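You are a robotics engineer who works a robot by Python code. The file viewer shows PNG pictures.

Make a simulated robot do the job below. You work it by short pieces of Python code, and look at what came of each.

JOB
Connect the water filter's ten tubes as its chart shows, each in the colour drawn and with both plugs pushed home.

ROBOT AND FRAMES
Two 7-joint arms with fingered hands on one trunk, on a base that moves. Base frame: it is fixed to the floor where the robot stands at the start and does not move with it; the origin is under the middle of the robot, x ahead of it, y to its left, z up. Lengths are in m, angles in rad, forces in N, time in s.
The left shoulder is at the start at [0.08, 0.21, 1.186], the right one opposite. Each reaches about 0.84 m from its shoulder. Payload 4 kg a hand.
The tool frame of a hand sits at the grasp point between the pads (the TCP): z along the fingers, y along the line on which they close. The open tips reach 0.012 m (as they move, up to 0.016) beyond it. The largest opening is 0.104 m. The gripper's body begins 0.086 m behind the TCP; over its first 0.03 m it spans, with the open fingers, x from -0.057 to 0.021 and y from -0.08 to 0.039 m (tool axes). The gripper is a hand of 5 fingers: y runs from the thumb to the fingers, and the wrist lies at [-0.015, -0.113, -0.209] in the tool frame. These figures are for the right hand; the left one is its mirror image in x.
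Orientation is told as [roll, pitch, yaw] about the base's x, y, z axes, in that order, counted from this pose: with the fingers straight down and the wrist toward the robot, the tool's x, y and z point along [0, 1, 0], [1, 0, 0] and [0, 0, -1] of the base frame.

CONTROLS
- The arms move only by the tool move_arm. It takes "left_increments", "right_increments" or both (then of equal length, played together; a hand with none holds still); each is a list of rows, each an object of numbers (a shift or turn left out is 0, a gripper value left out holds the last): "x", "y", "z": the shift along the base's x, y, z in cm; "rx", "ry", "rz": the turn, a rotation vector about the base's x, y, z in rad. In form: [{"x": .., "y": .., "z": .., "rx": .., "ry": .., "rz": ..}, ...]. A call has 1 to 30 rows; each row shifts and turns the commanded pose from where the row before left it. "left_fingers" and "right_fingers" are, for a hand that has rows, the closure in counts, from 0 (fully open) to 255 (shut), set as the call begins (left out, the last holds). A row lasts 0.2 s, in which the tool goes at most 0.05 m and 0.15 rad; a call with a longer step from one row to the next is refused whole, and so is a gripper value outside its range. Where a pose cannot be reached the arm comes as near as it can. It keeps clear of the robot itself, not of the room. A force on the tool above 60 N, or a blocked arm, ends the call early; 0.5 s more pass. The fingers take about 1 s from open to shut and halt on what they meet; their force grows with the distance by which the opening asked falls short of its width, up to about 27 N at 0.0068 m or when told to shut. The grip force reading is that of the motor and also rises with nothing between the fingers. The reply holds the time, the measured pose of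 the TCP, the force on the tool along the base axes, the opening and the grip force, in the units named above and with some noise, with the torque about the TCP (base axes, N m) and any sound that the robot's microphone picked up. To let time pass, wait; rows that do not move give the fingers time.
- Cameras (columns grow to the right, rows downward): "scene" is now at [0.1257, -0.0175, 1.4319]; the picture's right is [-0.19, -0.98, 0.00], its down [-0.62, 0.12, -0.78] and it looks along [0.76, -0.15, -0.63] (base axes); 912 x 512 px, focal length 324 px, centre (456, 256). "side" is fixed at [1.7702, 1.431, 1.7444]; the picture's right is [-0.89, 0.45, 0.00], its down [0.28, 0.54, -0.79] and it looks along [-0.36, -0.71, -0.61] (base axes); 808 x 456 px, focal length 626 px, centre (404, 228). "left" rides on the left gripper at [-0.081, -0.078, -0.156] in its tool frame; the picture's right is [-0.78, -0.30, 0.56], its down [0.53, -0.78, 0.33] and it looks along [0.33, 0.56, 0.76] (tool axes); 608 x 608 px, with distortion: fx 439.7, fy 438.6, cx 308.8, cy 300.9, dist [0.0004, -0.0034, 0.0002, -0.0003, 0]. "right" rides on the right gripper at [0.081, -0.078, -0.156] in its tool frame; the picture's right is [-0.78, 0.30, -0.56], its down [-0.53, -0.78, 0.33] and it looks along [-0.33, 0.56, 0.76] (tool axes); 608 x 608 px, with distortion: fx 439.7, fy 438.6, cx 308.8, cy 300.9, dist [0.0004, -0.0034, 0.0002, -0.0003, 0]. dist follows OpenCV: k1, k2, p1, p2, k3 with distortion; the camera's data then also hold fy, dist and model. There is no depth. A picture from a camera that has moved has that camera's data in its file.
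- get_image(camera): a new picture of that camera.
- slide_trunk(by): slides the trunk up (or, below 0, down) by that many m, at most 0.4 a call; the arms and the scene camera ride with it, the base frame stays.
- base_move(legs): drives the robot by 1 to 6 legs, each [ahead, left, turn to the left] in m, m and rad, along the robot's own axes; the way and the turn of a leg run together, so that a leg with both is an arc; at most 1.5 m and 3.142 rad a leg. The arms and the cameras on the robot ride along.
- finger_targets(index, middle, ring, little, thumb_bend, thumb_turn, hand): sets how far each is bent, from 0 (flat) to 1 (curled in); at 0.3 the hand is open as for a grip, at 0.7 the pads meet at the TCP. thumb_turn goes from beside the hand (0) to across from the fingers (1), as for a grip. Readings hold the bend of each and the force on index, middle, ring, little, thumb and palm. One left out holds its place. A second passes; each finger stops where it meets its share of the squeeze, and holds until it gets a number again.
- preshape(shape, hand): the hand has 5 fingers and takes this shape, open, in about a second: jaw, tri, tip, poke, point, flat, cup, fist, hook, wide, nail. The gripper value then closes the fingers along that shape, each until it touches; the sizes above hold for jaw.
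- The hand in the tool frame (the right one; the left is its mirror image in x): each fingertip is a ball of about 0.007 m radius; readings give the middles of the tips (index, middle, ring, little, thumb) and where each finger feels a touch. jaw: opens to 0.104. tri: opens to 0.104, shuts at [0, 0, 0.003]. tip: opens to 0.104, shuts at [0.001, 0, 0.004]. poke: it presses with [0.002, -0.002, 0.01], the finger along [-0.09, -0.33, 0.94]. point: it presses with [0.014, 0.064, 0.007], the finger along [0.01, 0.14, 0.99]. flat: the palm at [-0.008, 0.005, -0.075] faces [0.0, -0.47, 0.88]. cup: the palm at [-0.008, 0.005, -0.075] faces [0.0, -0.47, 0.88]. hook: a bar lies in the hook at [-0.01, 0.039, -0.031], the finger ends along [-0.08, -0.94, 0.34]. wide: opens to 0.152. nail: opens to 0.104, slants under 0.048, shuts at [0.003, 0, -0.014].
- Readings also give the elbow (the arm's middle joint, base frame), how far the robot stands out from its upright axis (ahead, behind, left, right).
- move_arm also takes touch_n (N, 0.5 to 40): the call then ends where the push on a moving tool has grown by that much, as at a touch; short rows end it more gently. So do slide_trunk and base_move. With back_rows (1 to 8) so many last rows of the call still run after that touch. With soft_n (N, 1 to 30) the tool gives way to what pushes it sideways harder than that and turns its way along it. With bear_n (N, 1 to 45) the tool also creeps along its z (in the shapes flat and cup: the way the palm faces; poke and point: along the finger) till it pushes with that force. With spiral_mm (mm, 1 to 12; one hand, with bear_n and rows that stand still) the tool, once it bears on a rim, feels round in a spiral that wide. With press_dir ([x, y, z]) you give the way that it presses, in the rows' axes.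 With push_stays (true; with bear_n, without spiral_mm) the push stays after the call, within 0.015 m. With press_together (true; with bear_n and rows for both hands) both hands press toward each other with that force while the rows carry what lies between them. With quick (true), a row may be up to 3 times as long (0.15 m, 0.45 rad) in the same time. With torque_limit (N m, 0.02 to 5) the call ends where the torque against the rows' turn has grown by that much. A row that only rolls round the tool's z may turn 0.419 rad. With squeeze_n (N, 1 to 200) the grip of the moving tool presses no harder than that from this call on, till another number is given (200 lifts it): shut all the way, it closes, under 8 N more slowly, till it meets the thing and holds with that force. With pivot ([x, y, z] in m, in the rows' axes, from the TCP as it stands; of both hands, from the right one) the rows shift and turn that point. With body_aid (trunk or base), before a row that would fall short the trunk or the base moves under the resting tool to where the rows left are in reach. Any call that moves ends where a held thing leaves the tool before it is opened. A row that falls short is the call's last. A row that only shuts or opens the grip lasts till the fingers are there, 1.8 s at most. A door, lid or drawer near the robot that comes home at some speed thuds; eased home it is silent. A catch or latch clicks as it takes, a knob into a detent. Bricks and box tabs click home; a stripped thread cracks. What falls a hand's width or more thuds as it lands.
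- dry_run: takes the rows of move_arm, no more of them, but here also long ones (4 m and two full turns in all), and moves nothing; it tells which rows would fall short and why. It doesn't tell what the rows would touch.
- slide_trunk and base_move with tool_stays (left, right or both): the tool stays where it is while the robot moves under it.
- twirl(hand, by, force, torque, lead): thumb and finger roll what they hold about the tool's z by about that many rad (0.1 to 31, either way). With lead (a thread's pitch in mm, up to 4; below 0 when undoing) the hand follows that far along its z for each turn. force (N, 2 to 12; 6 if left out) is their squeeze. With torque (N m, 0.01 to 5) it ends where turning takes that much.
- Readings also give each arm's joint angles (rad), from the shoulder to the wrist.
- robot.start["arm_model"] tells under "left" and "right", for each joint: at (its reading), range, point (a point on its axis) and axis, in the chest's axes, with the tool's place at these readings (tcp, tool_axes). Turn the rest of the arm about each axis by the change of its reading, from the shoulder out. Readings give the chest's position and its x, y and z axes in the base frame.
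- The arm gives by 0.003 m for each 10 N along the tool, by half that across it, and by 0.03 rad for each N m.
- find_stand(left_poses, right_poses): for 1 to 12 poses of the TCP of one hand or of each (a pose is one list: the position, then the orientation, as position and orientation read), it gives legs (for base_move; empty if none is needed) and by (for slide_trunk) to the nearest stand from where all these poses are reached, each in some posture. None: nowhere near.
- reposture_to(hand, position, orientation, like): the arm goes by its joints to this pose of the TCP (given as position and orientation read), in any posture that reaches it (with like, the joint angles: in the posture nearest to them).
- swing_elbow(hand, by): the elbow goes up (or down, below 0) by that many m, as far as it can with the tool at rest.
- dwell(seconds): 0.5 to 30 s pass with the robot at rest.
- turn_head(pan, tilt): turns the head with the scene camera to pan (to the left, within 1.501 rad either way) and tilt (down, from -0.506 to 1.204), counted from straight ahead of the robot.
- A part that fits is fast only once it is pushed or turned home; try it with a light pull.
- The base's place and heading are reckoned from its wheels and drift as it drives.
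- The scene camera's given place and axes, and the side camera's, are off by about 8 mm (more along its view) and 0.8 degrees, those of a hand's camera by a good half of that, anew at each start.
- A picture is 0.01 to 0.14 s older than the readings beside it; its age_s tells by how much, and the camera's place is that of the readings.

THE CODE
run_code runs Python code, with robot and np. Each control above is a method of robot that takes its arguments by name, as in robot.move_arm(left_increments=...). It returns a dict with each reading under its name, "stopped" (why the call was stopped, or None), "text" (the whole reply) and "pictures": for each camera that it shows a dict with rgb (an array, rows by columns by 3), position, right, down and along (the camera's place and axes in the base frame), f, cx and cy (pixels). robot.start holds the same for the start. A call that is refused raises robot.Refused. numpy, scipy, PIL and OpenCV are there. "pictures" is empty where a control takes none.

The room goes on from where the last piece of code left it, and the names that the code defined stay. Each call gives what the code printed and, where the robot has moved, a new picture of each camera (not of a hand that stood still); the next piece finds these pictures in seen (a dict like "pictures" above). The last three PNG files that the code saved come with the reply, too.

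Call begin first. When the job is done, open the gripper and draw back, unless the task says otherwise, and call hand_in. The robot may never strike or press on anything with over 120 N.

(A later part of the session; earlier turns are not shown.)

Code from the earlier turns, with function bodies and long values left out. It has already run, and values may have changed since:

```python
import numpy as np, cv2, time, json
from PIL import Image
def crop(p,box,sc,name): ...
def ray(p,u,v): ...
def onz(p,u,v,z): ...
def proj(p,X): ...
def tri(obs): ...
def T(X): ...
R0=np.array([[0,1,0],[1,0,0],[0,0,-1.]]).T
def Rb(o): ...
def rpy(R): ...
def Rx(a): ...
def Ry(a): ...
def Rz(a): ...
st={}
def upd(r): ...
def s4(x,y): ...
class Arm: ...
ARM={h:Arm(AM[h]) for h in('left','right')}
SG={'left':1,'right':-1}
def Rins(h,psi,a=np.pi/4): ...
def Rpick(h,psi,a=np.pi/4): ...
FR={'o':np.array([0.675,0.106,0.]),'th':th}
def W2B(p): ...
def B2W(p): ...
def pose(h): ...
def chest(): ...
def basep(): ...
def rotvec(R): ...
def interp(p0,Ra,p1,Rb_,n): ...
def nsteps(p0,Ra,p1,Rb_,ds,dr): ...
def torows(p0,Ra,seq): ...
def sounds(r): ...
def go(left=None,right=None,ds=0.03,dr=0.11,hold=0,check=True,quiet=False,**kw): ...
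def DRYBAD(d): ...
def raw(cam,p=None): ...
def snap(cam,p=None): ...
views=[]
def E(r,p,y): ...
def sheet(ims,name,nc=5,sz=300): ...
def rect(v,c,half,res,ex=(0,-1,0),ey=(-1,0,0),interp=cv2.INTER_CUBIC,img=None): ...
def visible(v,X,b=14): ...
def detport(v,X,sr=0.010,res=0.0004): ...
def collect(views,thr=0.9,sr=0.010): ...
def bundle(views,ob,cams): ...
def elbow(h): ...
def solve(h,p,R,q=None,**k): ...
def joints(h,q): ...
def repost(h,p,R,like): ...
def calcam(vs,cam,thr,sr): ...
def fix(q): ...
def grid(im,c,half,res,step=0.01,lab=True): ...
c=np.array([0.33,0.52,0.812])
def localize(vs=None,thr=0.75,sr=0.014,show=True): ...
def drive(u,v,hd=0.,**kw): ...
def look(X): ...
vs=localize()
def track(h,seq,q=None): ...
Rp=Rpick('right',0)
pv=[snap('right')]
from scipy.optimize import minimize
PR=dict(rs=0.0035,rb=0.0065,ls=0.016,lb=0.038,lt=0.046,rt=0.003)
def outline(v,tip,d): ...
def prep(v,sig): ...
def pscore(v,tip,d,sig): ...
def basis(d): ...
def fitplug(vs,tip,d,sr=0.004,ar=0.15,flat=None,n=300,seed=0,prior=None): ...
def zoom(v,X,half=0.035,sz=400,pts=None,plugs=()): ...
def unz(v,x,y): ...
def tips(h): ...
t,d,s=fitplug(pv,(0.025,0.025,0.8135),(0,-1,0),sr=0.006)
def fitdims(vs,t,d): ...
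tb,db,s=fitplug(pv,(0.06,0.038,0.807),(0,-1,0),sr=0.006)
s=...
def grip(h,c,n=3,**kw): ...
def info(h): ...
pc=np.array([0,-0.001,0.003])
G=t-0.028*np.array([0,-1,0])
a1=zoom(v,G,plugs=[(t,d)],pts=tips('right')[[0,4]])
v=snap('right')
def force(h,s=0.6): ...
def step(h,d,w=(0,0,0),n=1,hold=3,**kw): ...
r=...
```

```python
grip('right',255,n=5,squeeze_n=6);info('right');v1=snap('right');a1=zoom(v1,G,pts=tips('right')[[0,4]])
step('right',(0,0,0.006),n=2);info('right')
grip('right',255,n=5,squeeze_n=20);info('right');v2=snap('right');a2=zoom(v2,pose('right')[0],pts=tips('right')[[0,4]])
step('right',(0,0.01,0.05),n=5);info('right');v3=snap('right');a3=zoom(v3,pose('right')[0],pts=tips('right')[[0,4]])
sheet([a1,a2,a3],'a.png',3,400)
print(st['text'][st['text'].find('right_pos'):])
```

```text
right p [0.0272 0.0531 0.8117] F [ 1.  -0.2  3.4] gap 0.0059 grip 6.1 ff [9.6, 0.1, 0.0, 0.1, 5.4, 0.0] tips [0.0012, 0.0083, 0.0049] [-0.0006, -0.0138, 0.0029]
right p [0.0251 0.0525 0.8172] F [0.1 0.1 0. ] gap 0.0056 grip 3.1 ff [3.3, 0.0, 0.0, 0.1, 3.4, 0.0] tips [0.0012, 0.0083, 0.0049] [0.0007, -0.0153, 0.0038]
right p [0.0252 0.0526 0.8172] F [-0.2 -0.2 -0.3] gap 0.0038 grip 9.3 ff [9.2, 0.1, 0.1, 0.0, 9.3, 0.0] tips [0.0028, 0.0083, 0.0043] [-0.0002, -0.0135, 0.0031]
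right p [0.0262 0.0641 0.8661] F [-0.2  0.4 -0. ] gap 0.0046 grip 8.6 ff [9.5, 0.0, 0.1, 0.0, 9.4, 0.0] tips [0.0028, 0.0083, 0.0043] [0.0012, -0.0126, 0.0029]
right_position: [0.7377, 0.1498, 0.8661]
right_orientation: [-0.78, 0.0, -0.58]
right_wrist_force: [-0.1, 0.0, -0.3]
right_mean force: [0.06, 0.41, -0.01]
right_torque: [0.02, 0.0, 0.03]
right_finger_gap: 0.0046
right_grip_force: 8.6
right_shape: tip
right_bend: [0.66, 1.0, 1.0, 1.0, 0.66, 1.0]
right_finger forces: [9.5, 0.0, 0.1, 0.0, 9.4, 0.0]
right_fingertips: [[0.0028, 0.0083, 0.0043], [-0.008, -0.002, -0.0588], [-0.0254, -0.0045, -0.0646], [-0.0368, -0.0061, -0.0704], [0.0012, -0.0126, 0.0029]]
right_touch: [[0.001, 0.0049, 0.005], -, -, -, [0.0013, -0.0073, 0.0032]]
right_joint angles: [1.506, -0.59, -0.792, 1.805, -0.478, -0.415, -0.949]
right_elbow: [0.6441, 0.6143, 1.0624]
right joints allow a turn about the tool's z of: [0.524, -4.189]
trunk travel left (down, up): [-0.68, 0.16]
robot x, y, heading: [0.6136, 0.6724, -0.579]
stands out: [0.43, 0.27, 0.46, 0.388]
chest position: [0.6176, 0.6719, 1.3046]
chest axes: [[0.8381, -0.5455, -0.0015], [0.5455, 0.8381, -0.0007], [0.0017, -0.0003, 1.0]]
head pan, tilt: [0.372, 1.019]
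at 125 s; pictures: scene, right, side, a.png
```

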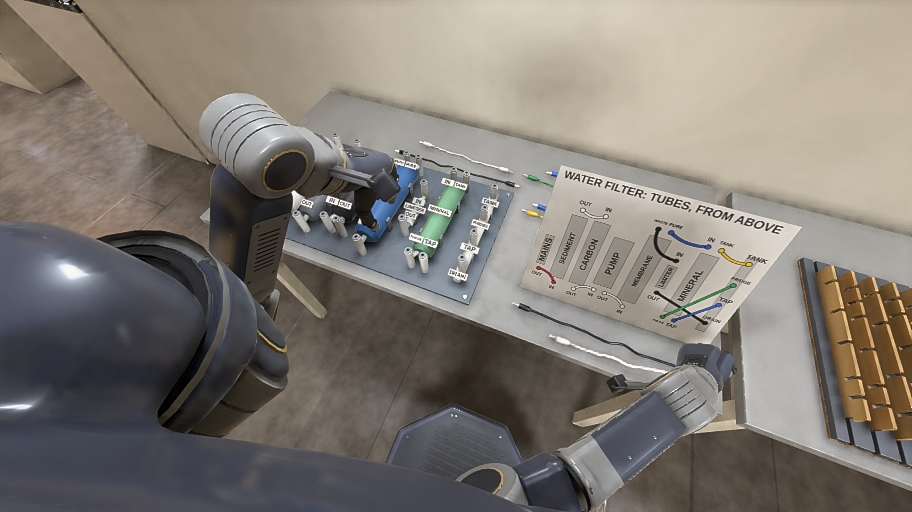

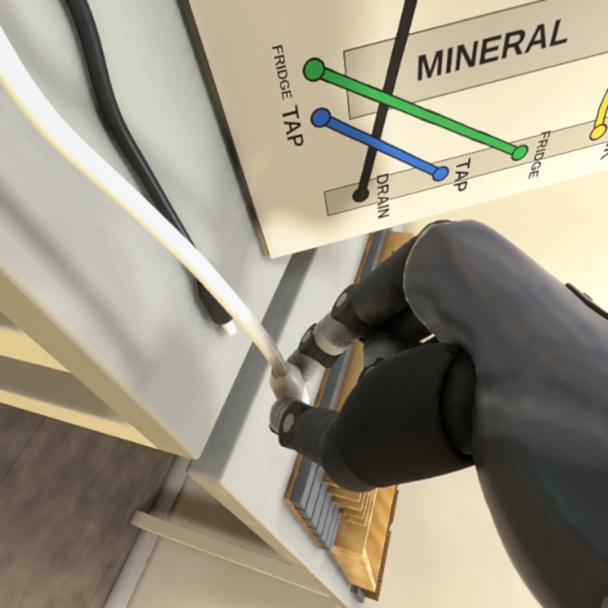

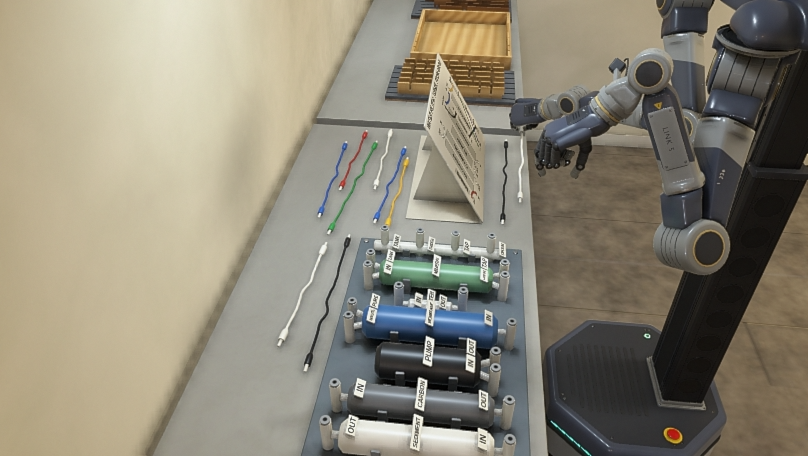

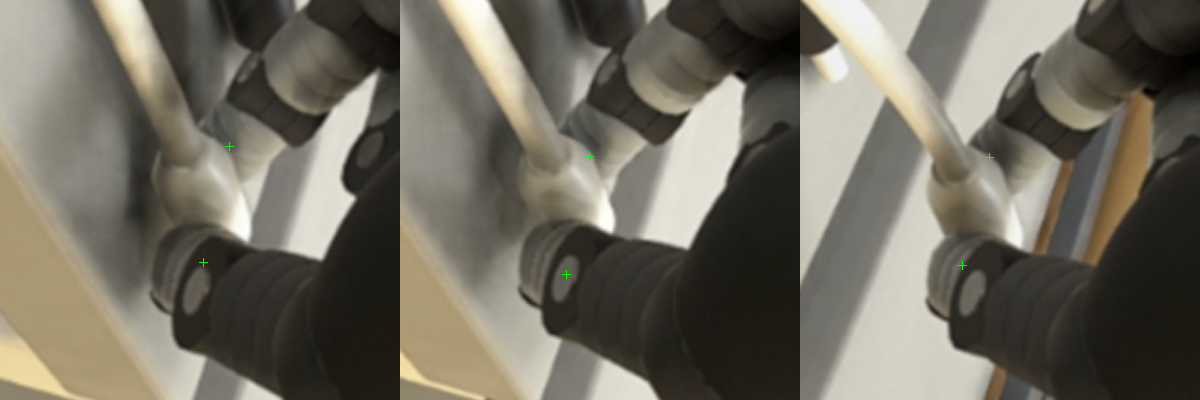

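```python
grip('right',255,n=3,squeeze_n=200);info('right')
go(right=((0.02,0.12,0.97),Rx(-0.55)@R0));info('right');look((0.02,0.25,0.95));s1=snap('scene');d1=snap('side')
go(right=((0.02,0.2,1.12),Rx(-0.4)@R0),hold=3);info('right');print(elbow('right'))
s2=snap('scene');d2=snap('side')
sheet([zoom(s1,(0.02,0.25,0.95),0.2),zoom(d1,(0.02,0.25,0.95),0.2),zoom(s2,(0.02,0.28,1.0),0.2),zoom(d2,(0.02,0.28,1.0),0.2)],'a.png',4,400)
```

```text
right p [0.0262 0.0641 0.8659] F [-0.  -0.3 -0. ] gap 0.0035 grip 12.0 ff [11.2, 0.0, 0.0, 0.0, 10.9, 0.0] tips [0.0017, 0.0081, 0.005] [0.0068, -0.0128, 0.0031]
STOPPED stopped in row 3 (right hand): the held thing left the tool; the commanded pose is now the measured one
off right 0.0739 0.141 [0.0227 0.0845 0.9053]
right p [0.0227 0.0845 0.9053] F [0.1 0.7 0.5] gap 0.0 grip 10.3 ff [0.1, 0.0, 0.0, 0.0, 0.0, 0.1] tips [0.0007, 0.0052, 0.0042] [0.0006, -0.0075, 0.0026]
right p [0.0189 0.1979 1.1196] F [-0.1  0.4  0.3] gap 0.0 grip 26.9 ff [0.0, 0.0, 0.0, 0.0, 0.1, 0.0] tips [0.002, 0.0019, 0.0039] [-0.0027, -0.0038, 0.0025]
[-0.2298  0.4764  1.15  ]
at 132 s; pictures: scene, right, side, a.png
```

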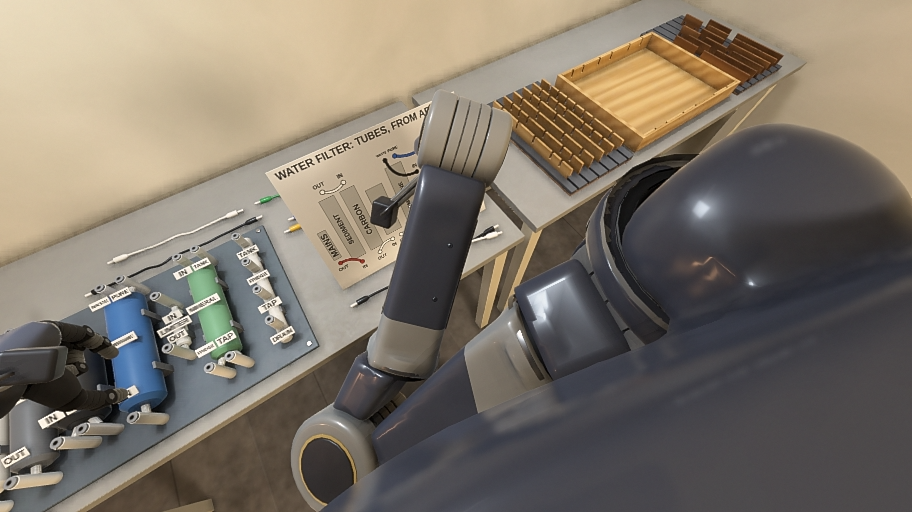

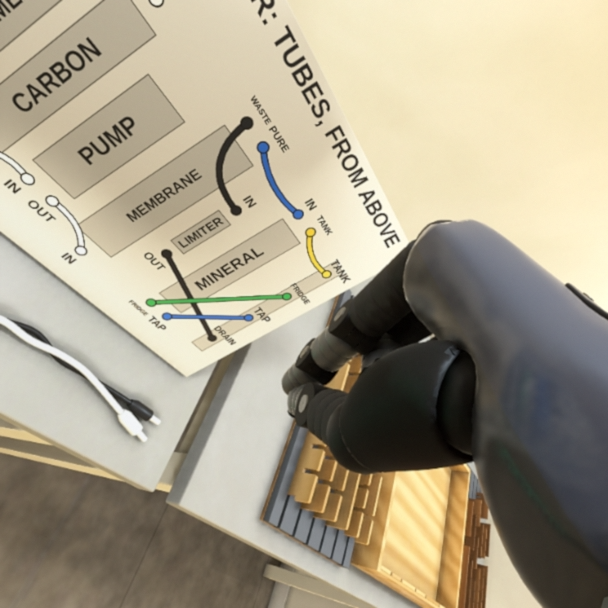

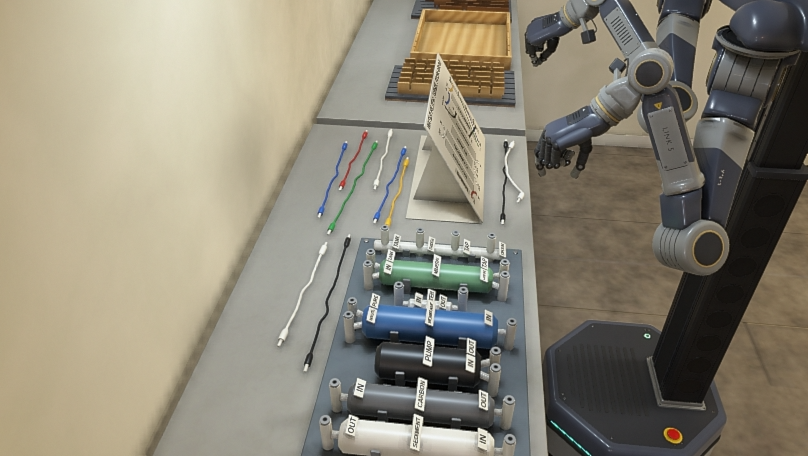

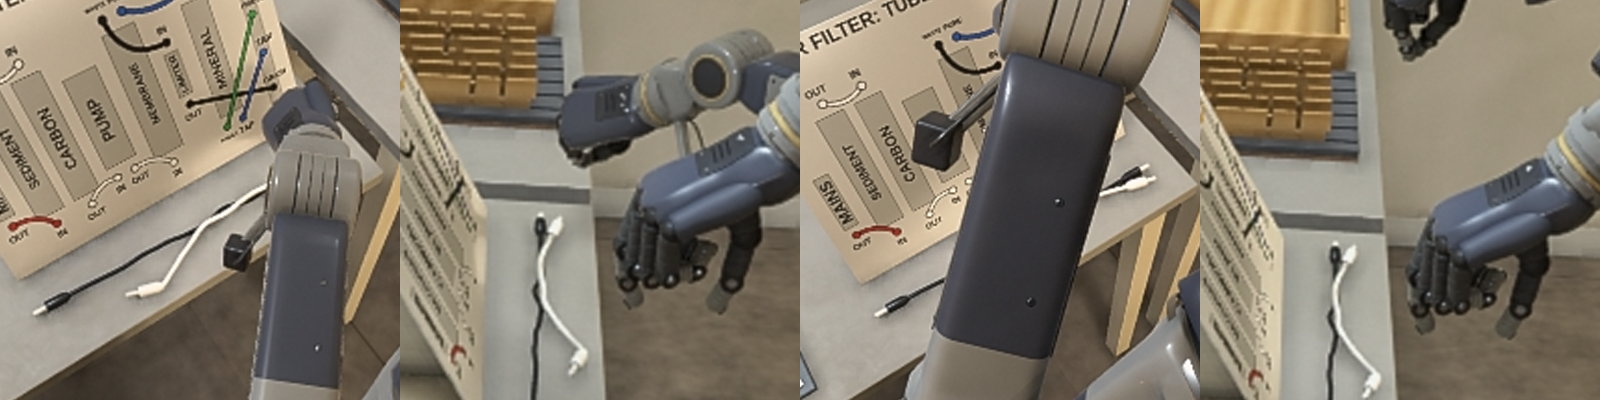

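```python
class Halt(Exception): pass
_go=go
def go(*a,ok=False,**k):
    r=_go(*a,**k)
    if r['stopped'] and not ok and 'touch_n' not in k: raise Halt(r['stopped'])
    return r
LOG=['white tube 1 slipped out of tip pinch at full squeeze, fell ~9 cm onto table']
upd(robot.preshape(shape='tri',hand='right'));upd(robot.preshape(shape='tri',hand='left'))
QN={'left':ARM['left'].q0.copy(),'right':ARM['right'].q0.copy()}
q,e=solve('right',(0.0,0.14,1.08),Rx(0.15)@R0,QN['right']);print(q,e,joints('right',q)[3])
repost('right',(0.0,0.14,1.08),Rx(0.15)@R0,q);print(elbow('right'),st['right_joint angles'])
look((0.05,0.4,0.85))
vs=localize();v=snap('right')
c=np.array([0.06,0.25,0.807])
Image.fromarray(np.vstack([grid(rect(x,c,(0.25,0.075),0.0004),c,(0.25,0.075),0.0004,0.02) for x in(vs[0],v)])).save('a.png')
```

```text
[ 1.3053  0.4336 -0.7128  2.2837  0.768  -1.9231  0.0256] 1.3006323344874248e-05 [-0.2636  0.1121  1.0247]
Traceback (most recent call last):
  File "code25", line 12, in <module>
    repost('right',(0.0,0.14,1.08),Rx(0.15)@R0,q);print(elbow('right'),st['right_joint angles'])
    ~~~~~~^^^^^^^^^^^^^^^^^^^^^^^^^^^^^^^^^^^^^^^
  File "code14", line 12, in repost
    return upd(robot.reposture_to(hand=h,position=[float(x) for x in W2B(p)],orientation=[float(x) for x in rpy(Rz(FR['th'])@R)],like=[float(x) for x in like]))
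               ~~~~~~~~~~~~~~~~~~^^^^^^^^^^^^^^^^^^^^^^^^^^^^^^^^^^^^^^^^^^^^^^^^^^^^^^^^^^^^^^^^^^^^^^^^^^^^^^^^^^^^^^^^^^^^^^^^^^^^^^^^^^^^^^^^^^^^^^^^^^^^^^
Refused: it found no way there; nothing moved
at 136 s; pictures: scene, right, left, side
```

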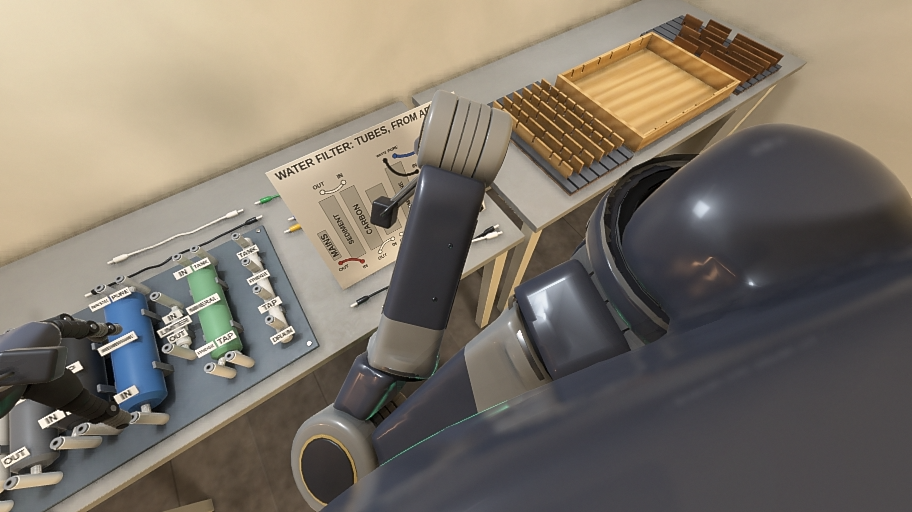

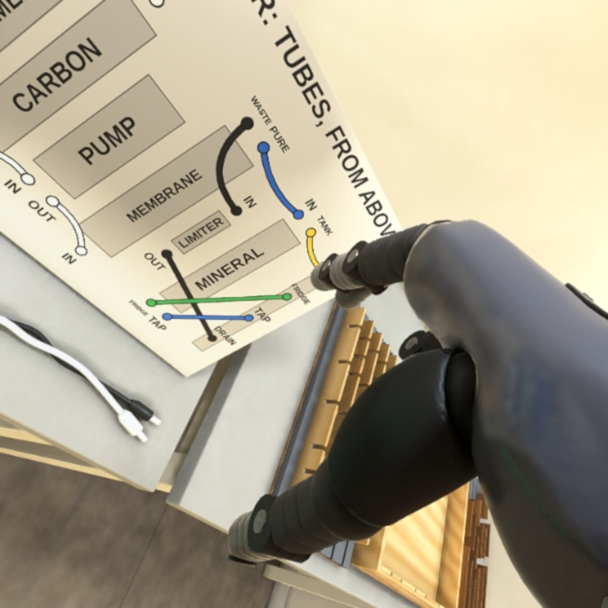

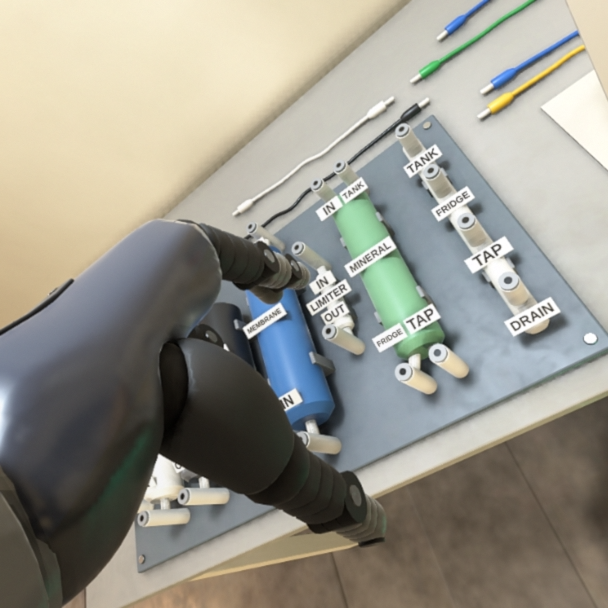

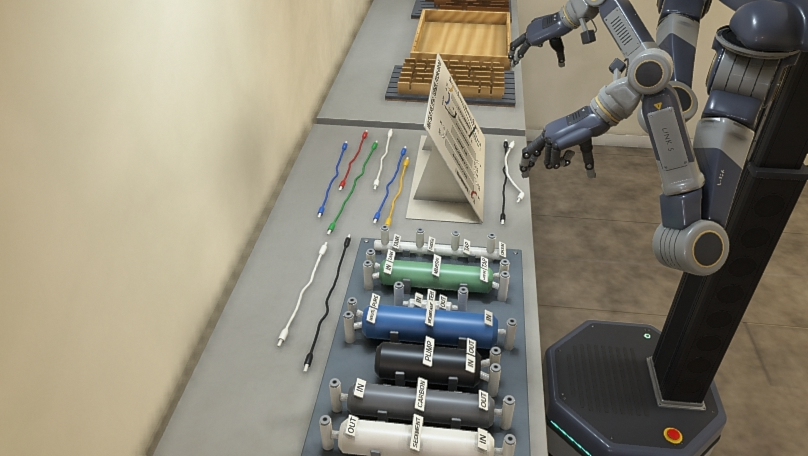

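```python
print(st['right_joint angles'],elbow('right'))
r=upd(robot.swing_elbow(hand='right',by=-0.15));print(r['stopped'],st['right_joint angles'],elbow('right'))
Rt=Rx(0.3)@R0
q,e=solve('right',(0.05,0.14,1.12),Rt,QN['right']);print(q,e,joints('right',q)[3])
try: repost('right',(0.05,0.14,1.12),Rt,q)
except robot.Refused as e: print(e)
print(elbow('right'),st['right_joint angles'])
look((0.05,0.4,0.85))
vs=localize();v=snap('right')
c=np.array([0.06,0.25,0.807])
Image.fromarray(np.vstack([grid(rect(x,c,(0.25,0.075),0.0004),c,(0.25,0.075),0.0004,0.02) for x in(vs[0],v)])).save('a.png')
```

```text
[1.859, -1.056, -1.908, 2.365, -1.093, -1.468, -0.991] [-0.2298  0.4737  1.1495]
None [1.859, -1.056, -1.908, 2.365, -1.093, -1.468, -0.991] [-0.2298  0.4737  1.1495]
[ 1.284   0.7436 -0.7703  2.0747  1.0516 -1.7827  0.2863] 5.429510859044297e-06 [-0.2389  0.0355  1.0728]
it found no way there; nothing moved
[-0.2298  0.4737  1.1495] [1.859, -1.056, -1.908, 2.365, -1.093, -1.468, -0.991]
loc 18 [-0.0005  0.      0.0001] med px 0.12 out 1
at 142 s; pictures: scene, side, a.png
```

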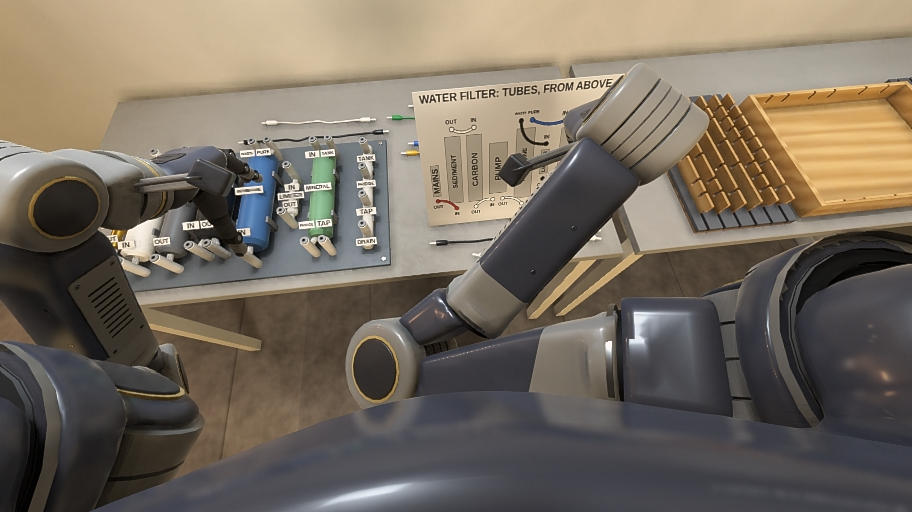

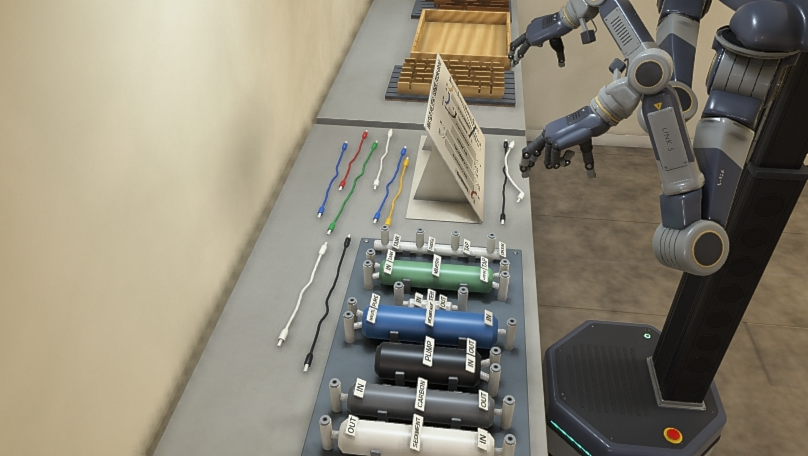

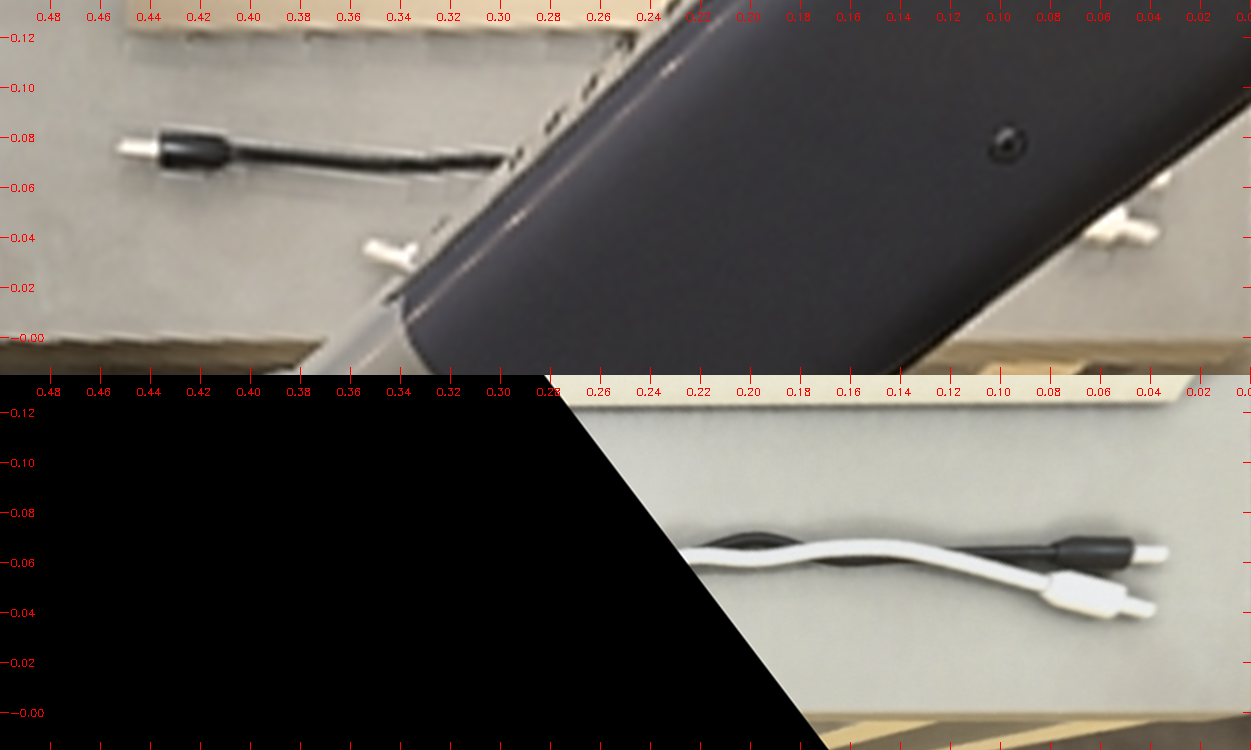

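```python
def fkW(h,q):
    c,C=chest();x,R,P,A=ARM[h].fk(q);return C@x+c,C@R,P@C.T+c
# sphere model of an arm (table frame)
def spheres(h,q):
    x,R,P=fkW(h,q);m=np.array([-SG[h],1,1.]);S_=[]
    for t in np.linspace(0.3,1,4): S_.append((P[1]+(P[3]-P[1])*t,0.06))
    for t in np.linspace(0.2,1,5): S_.append((P[3]+(P[5]-P[3])*t,0.055))
    S_.append((P[4],0.055));S_.append((P[6],0.045))
    for p,r in(((0,0,0.003),0.007),((0,0.025,-0.03),0.02),((0,-0.035,-0.04),0.018),((-0.03,0.01,-0.055),0.03),((-0.015,-0.015,-0.095),0.045),((-0.015,-0.05,-0.135),0.04),((0.081,-0.078,-0.162),0.028)):
        S_.append((x+R@(m*p),r))
    return np.array([s[0] for s in S_]),np.array([s[1] for s in S_])
def boxd(P,lo,hi):
    d=np.maximum(np.array(lo)-P,P-np.array(hi));return np.linalg.norm(np.maximum(d,0),axis=1)+np.minimum(d.max(1),0)
CA=np.array([0.123,0.803]);CB=np.array([0.285,1.068])
def envd(P):
    dt=boxd(P,(0,-1.0,0.70),(0.66,1.34,0.802));df=boxd(P,(0.055,0.58,0.8),(0.388,1.19,0.888));dw=0.665-P[:,0]
    X=P[:,[0,2]];t=np.clip((X-CA)@(CB-CA)/np.sum((CB-CA)**2),0,1);d2=np.linalg.norm(X-CA-t[:,None]*(CB-CA),axis=1)
    dc=np.hypot(d2,np.maximum(0,np.maximum(0.028-P[:,1],P[:,1]-0.455)))
    dc=np.minimum(dc,boxd(P,(0.2,0.1,0.8),(0.30,0.39,0.92)))
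    return np.stack([dt,df,dc,dw],1)
def clear(h,q):
    P,r=spheres(h,q);return (envd(P)-r[:,None])[np.arange(len(r))!=11].min(0)
def jpath(h,q1,n=10):
    q0=np.array(st[h+'_joint angles'])
    for t in np.linspace(0,1,n+1):
        q=q0+(q1-q0)*t;x,R,P=fkW(h,q);print(round(t,2),x.round(3),P[3].round(3),clear(h,q).round(3))
def jgo(h,q1,n=1):
    q0=np.array(st[h+'_joint angles'])
    for k in range(1,n+1):
        q=q0+(q1-q0)*k/n;x,R,P=fkW(h,q);r=repost(h,x,R,q)
        if r['stopped']: raise Halt(r['stopped'])
qt,e=solve('right',(0.05,0.14,1.12),Rx(0.3)@R0,QN['right'])
jpath('right',qt,8)
jpath('right',np.array([0.2,0.5,-0.1,2.15,0.2,-1.9,0.]),8)
```

```text
0.0 [0.018 0.198 1.121] [-0.228  0.477  1.15 ] [0.327 0.339 0.228 0.602]
0.12 [0.028 0.222 1.073] [-0.255  0.442  1.098] [0.279 0.339 0.195 0.592]
0.25 [0.027 0.23  1.028] [-0.277  0.395  1.056] [0.234 0.356 0.173 0.593]
0.38 [0.021 0.222 0.994] [-0.293  0.338  1.025] [0.2   0.355 0.159 0.598]
0.5 [0.018 0.203 0.977] [-0.301  0.275  1.008] [0.183 0.372 0.152 0.6  ]
0.62 [0.02  0.178 0.981] [-0.298  0.209  1.003] [0.187 0.401 0.152 0.598]
0.75 [0.029 0.154 1.007] [-0.287  0.145  1.013] [0.213 0.434 0.159 0.589]
0.88 [0.041 0.14  1.055] [-0.266  0.086  1.037] [0.261 0.468 0.174 0.578]
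1.0 [0.05 0.14 1.12] [-0.239  0.035  1.073] [0.301 0.499 0.201 0.57 ]
0.0 [0.018 0.198 1.121] [-0.228  0.477  1.15 ] [0.327 0.339 0.228 0.602]
0.12 [-0.005  0.233  1.053] [-0.284  0.451  1.106] [0.256 0.363 0.209 0.621]
0.25 [-0.034  0.238  1.001] [-0.326  0.407  1.069] [0.2   0.339 0.203 0.642]
0.38 [-0.052  0.22   0.967] [-0.346  0.352  1.039] [0.165 0.334 0.199 0.657]
0.5 [-0.05   0.193  0.956] [-0.344  0.294  1.018] [0.153 0.339 0.19  0.654]
0.62 [-0.025  0.171  0.966] [-0.318  0.243  1.005] [0.164 0.352 0.175 0.633]
0.75 [0.016 0.167 0.996] [-0.273  0.206  1.003] [0.198 0.371 0.159 0.598]
0.88 [0.062 0.187 1.044] [-0.217  0.19   1.011] [0.241 0.402 0.15  0.557]
1.0 [0.1   0.231 1.108] [-0.157  0.198  1.031] [0.217 0.4   0.157 0.523]
at 142 s; pictures: none, as the robot has not moved
```

```python
jgo('right',qt,4);print(elbow('right'),st['right_joint angles'])
go(right=((0.03,0.0,1.12),Rx(0.4)@R0))
grip('left',175);info('left')
Rg=Rz(-0.35)@R0
go(left=((0.02,0.40,0.95),Rg),hold=2);pv=[snap('left')]
go(left=((0.03,0.345,0.87),Rg),hold=2);pv.append(snap('left'));pv.append(snap('right'))
print(elbow('left'),st['left_joint angles'])
t,d,s=fitplug(pv[:2],(0.036,0.354,0.807),(0.33,0.94,0),sr=0.006);print(t,d,s)
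sheet([zoom(v,t-0.022*d,plugs=[(t,d)]) for v in pv[:2]],'a.png',4,400)
```

```text
[-0.2859 -0.019   1.1283] [1.52, 0.967, -1.087, 2.086, 1.23, -1.527, 0.4]
left p [0.0024 0.6915 1.1172] F [0.1 0.  0.1] gap 0.0328 grip 0.0 ff [0.0, 0.0, 0.0, 0.1, 0.1, 0.0] tips [-0.0081, 0.0226, 0.0039] [-0.0006, -0.0237, 0.0026]
[-0.1419  0.6876  1.0439] [0.173, 0.52, -1.468, 1.58, -0.026, -1.264, 1.023]
[0.0364 0.3534 0.806 ] [ 0.329   0.942  -0.0662] 0.46503746509552
at 167 s; pictures: scene, right, left, side, a.png
```

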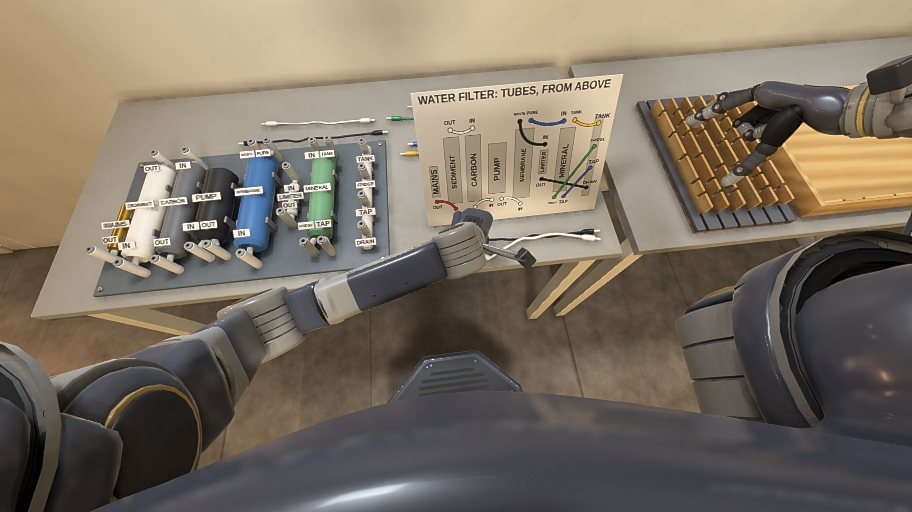

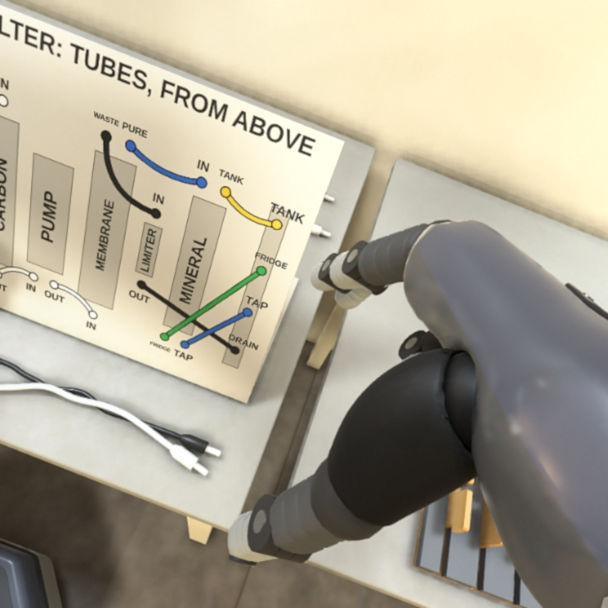

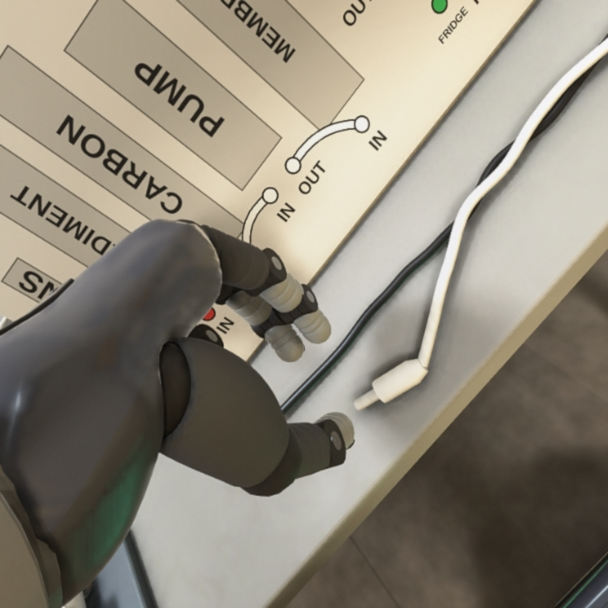

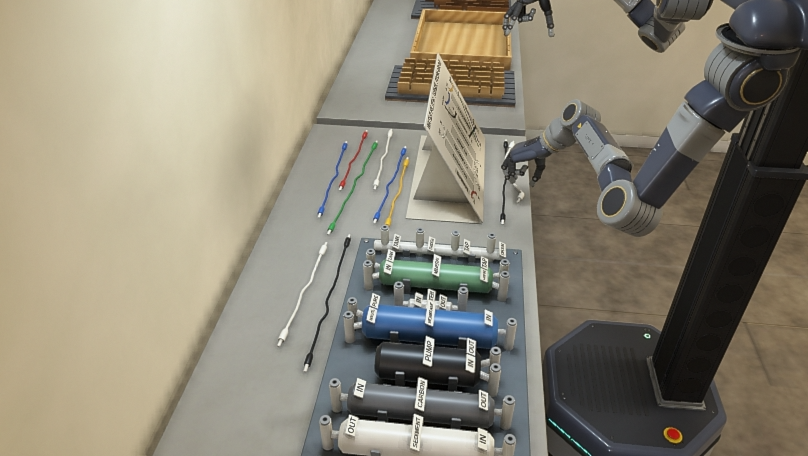

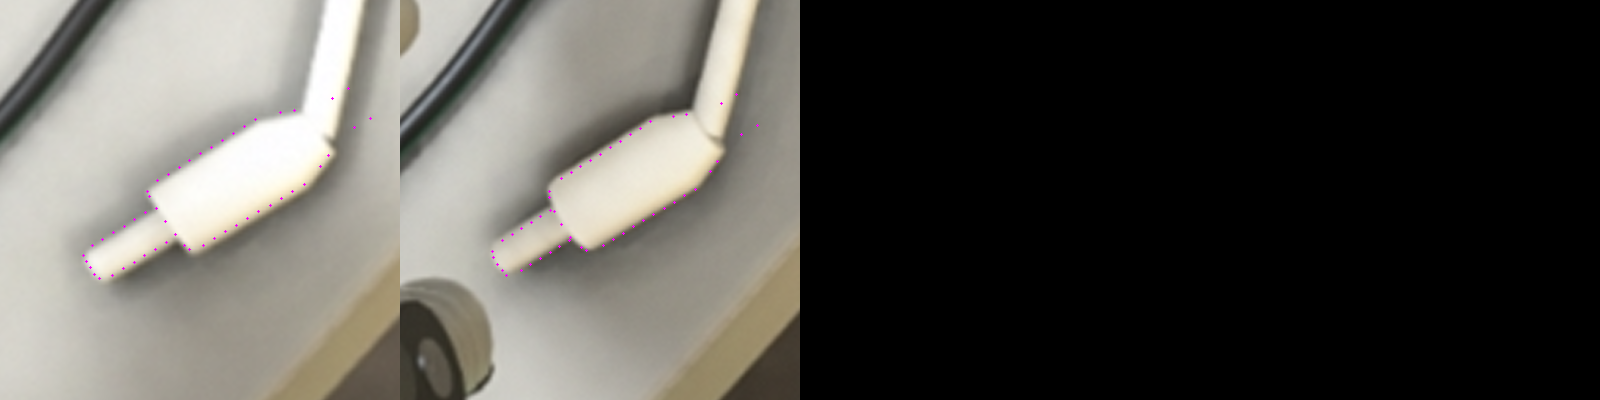

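```python
def fine(h,p,R,tol=0.0012,n=3,**k):
    for i in range(n):
        go(**{h:(p,R)},hold=2,quiet=True,check=(i==0),**k)
        if np.linalg.norm(pose(h)[0]-p)<tol: break
def descend(h,maxd=0.012,thr=0.6):
    for i in range(int(maxd/0.0012)):
        step(h,(0,0,-0.0012),hold=2)
        if max(st[h+'_finger forces'][:5])>thr: return True
    return False
dh=np.array([d[0],d[1],0]);dh/=np.linalg.norm(dh)
G=t-0.028*d;Rg=Rz(np.arctan2(dh[1],dh[0])-np.pi/2)@R0
grip('left',185)
fine('left',np.r_[G[:2],0.83]-Rg@pc,Rg);fine('left',np.r_[G[:2],0.814]-Rg@pc,Rg)
print(descend('left'));info('left');print(tips('left')[[0,1,4]])
v=snap('left');a0=zoom(v,G,pts=tips('left')[[0,1,4]],plugs=[(t,d)])
grip('left',255,n=5,squeeze_n=10);info('left');a1=zoom(snap('left'),G,pts=tips('left')[[0,1,4]])
step('left',(0,0,0.02),n=4);info('left');a2=zoom(snap('left'),pose('left')[0],pts=tips('left')[[0,1,4]])
print(st['left_fingertips'],st.get('left_touch'))
sheet([a0,a1,a2],'a.png',3,400)
```

```text
True
left p [0.028  0.326  0.8134] F [-0.1 -0.5  2.4] gap 0.0285 grip 0.0 ff [2.0, 0.1, 0.1, 0.0, 1.1, 0.1] tips [-0.009, 0.0216, 0.004] [-0.0004, -0.0219, 0.0036]
[[0.0454 0.3105 0.8094]
 [0.0522 0.3273 0.8096]
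 [0.0071 0.3328 0.8098]]
left p [0.0279 0.3261 0.8136] F [-1.3 -0.   4.5] gap 0.0058 grip 10.1 ff [5.3, 4.7, 0.1, 0.1, 11.8, 0.0] tips [-0.0081, 0.0093, 0.0039] [0.0004, -0.0121, 0.0024]
left p [0.028  0.3264 0.8305] F [-0.2  0.1 -0.1] gap 0.0058 grip 9.9 ff [5.4, 5.2, 0.0, 0.0, 10.6, 0.1] tips [-0.0091, 0.0095, 0.0041] [0.0004, -0.0121, 0.0024]
[[-0.0091, 0.0095, 0.0041], [0.0074, 0.0095, 0.0043], [0.025, -0.0048, -0.0659], [0.037, -0.0054, -0.0707], [0.0004, -0.0121, 0.0024]] [[-0.0089, 0.0039, 0.0034], [0.0082, 0.0039, 0.0048], None, None, [0.0, -0.0078, 0.0032]]
at 191 s; pictures: scene, left, side, a.png
```

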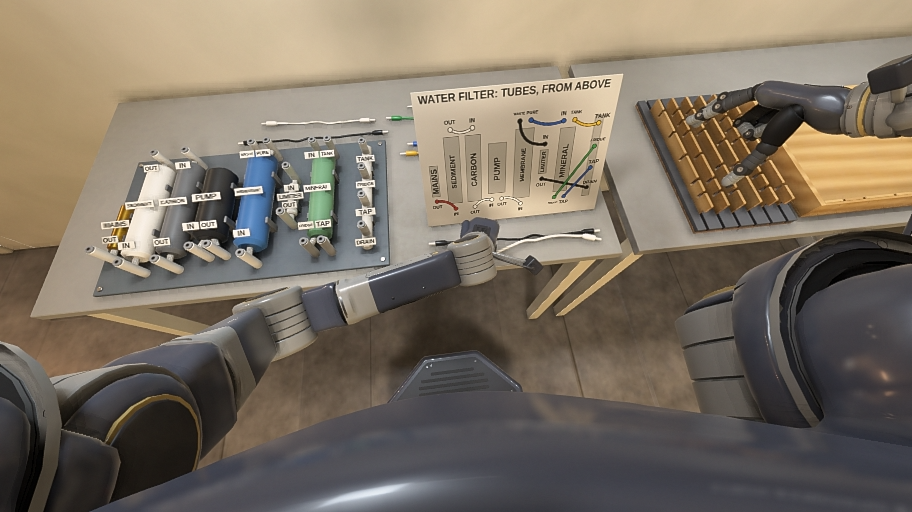

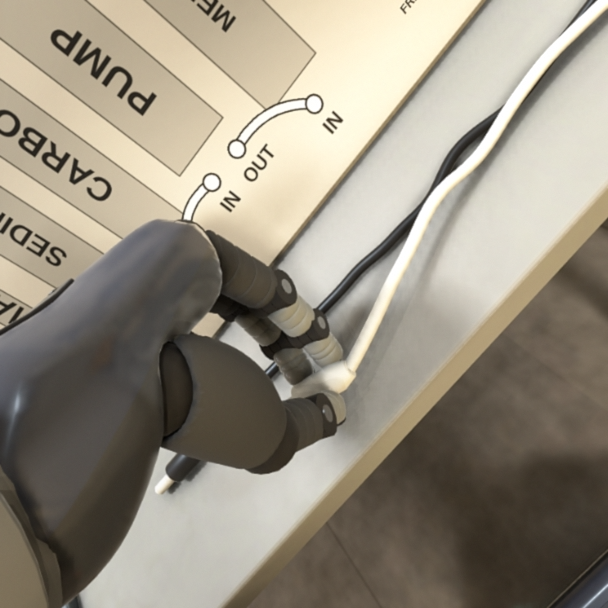

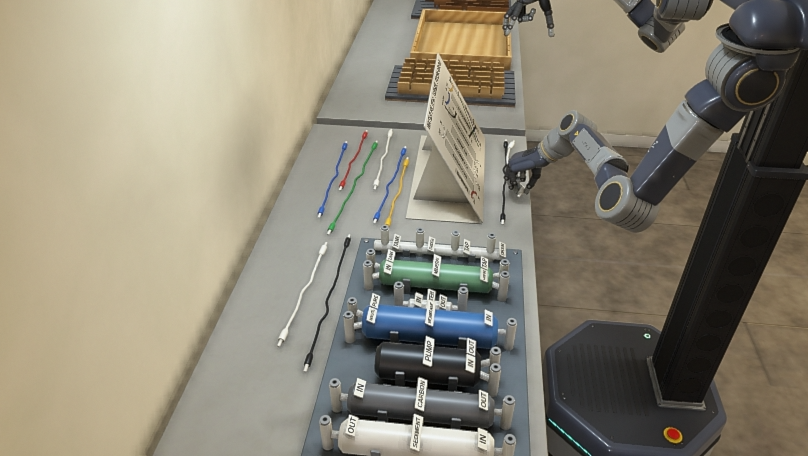

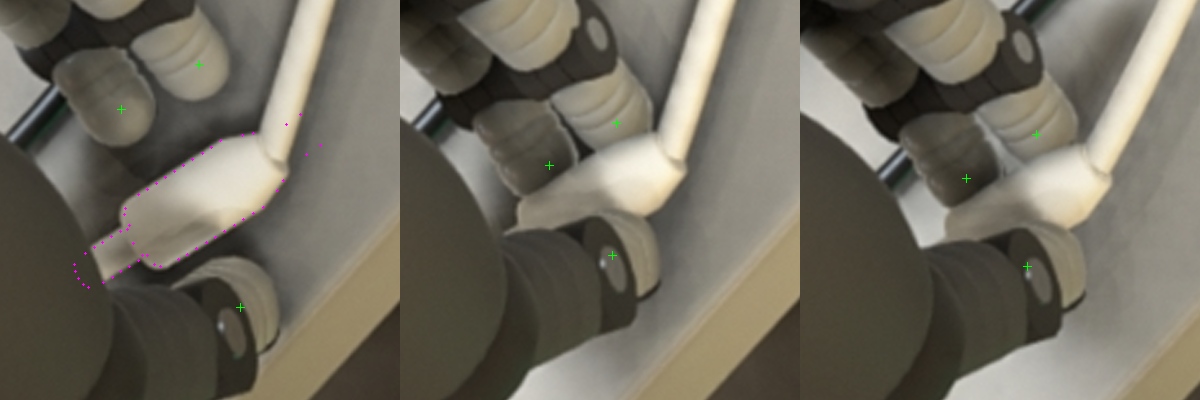

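```python
go(left=((0.035,0.30,0.95),Rz(-0.2)@R0),ds=0.02);info('left')
go(left=((0.04,0.27,1.12),Rz(-0.1)@R0),ds=0.02);info('left')
go(left=((0.04,0.46,1.18),Rx(-0.1)@R0),ds=0.015,hold=3);info('left');print(elbow('left'),st['left_joint angles'])
look((0.04,0.42,1.0))
s1=snap('scene');d1=snap('side');sheet([zoom(s1,(0.04,0.42,1.03),0.2),zoom(d1,(0.04,0.42,1.03),0.2)],'a.png',2,400)
```

```text
left p [0.0358 0.3008 0.9499] F [-0.2 -0.8 -0.2] gap 0.0064 grip 10.3 ff [5.4, 4.7, 0.0, 0.1, 10.0, 0.0] tips [-0.0091, 0.0095, 0.0041] [0.0, -0.014, 0.0031]
left p [0.0405 0.2695 1.1172] F [ 0.  0. -1.] gap 0.0062 grip 9.7 ff [5.2, 4.7, 0.0, 0.0, 10.0, 0.0] tips [-0.0091, 0.0095, 0.0041] [-0.0001, -0.0135, 0.0036]
left p [0.0394 0.4598 1.1829] F [-0.3  0.1  0. ] gap 0.0063 grip 9.8 ff [5.0, 4.3, 0.0, 0.1, 9.3, 0.1] tips [-0.008, 0.0091, 0.0041] [-0.0003, -0.0137, 0.0029]
[-0.0159  0.7816  1.3175] [0.41, 1.649, -1.22, 2.077, 1.145, -1.782, 1.578]
at 206 s; pictures: scene, left, side, a.png
```

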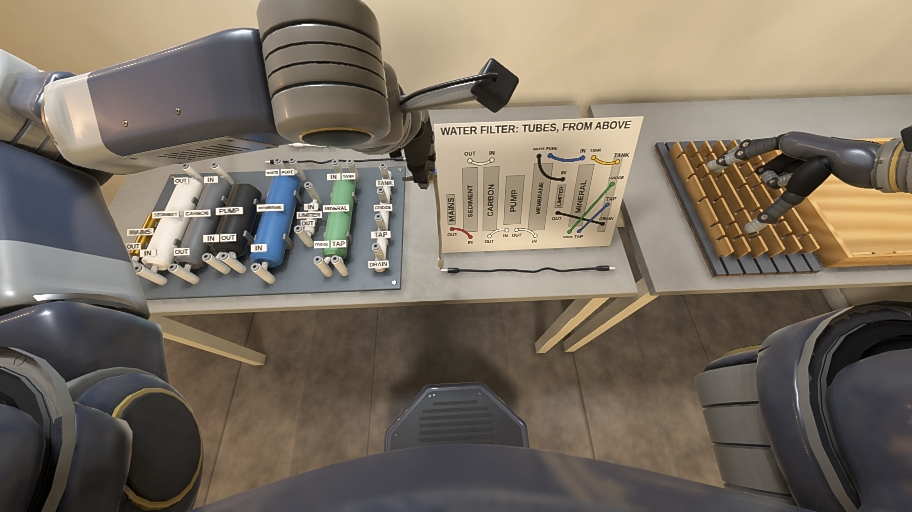

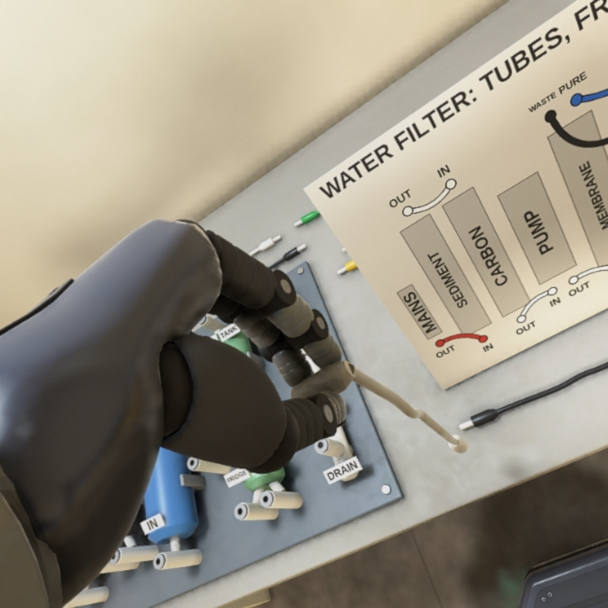

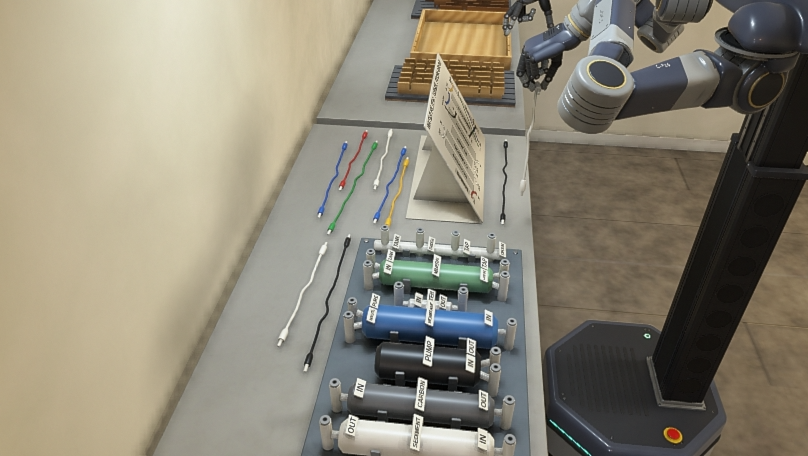

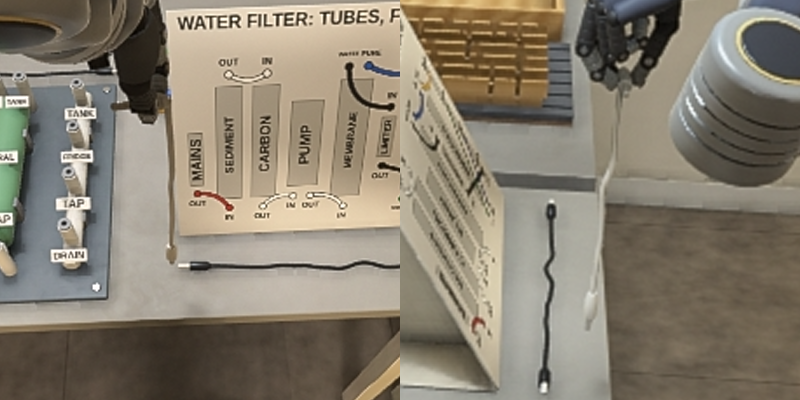

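```python
X,e=tri([unz(s1,172,253),unz(d1,590-400,301)]);print(X,e)
A30=np.radians(30)
Rr=Rins('right',0,A30)
grip('right',160)
go(right=(X+[-0.03,-0.16,0.03],Rr));print(elbow('right'),st['right_joint angles'])
go(right=(X+[0.0,-0.07,0.0],Rr),hold=3);print(elbow('right'),st['right_joint angles'])
pv=[snap('right'),snap('scene'),snap('side'),snap('left')]
t,d,s=fitplug(pv[:3],X+[0,0,-0.028],(0,0,-1),sr=0.007,ar=0.2);print(t,d,s)
sheet([zoom(v,t-0.022*d,plugs=[(t,d)]) for v in pv],'a.png',4,400)
```

```text
[0.0365 0.4527 0.9286] [0.0031, 0.0031]
off right 0.0045 0.005 [0.0024 0.2936 0.9569]
[-0.3264  0.3689  1.0459] [1.363, -0.485, -0.791, 2.166, 0.421, -1.527, -0.452]
[-0.3444  0.3917  1.0639] [1.309, -0.6, -1.033, 1.998, 0.187, -1.222, -0.326]
[0.039  0.4454 0.8934] [ 0.0253  0.0146 -0.9996] 0.32922831177711487
at 216 s; pictures: scene, right, side, a.png
```

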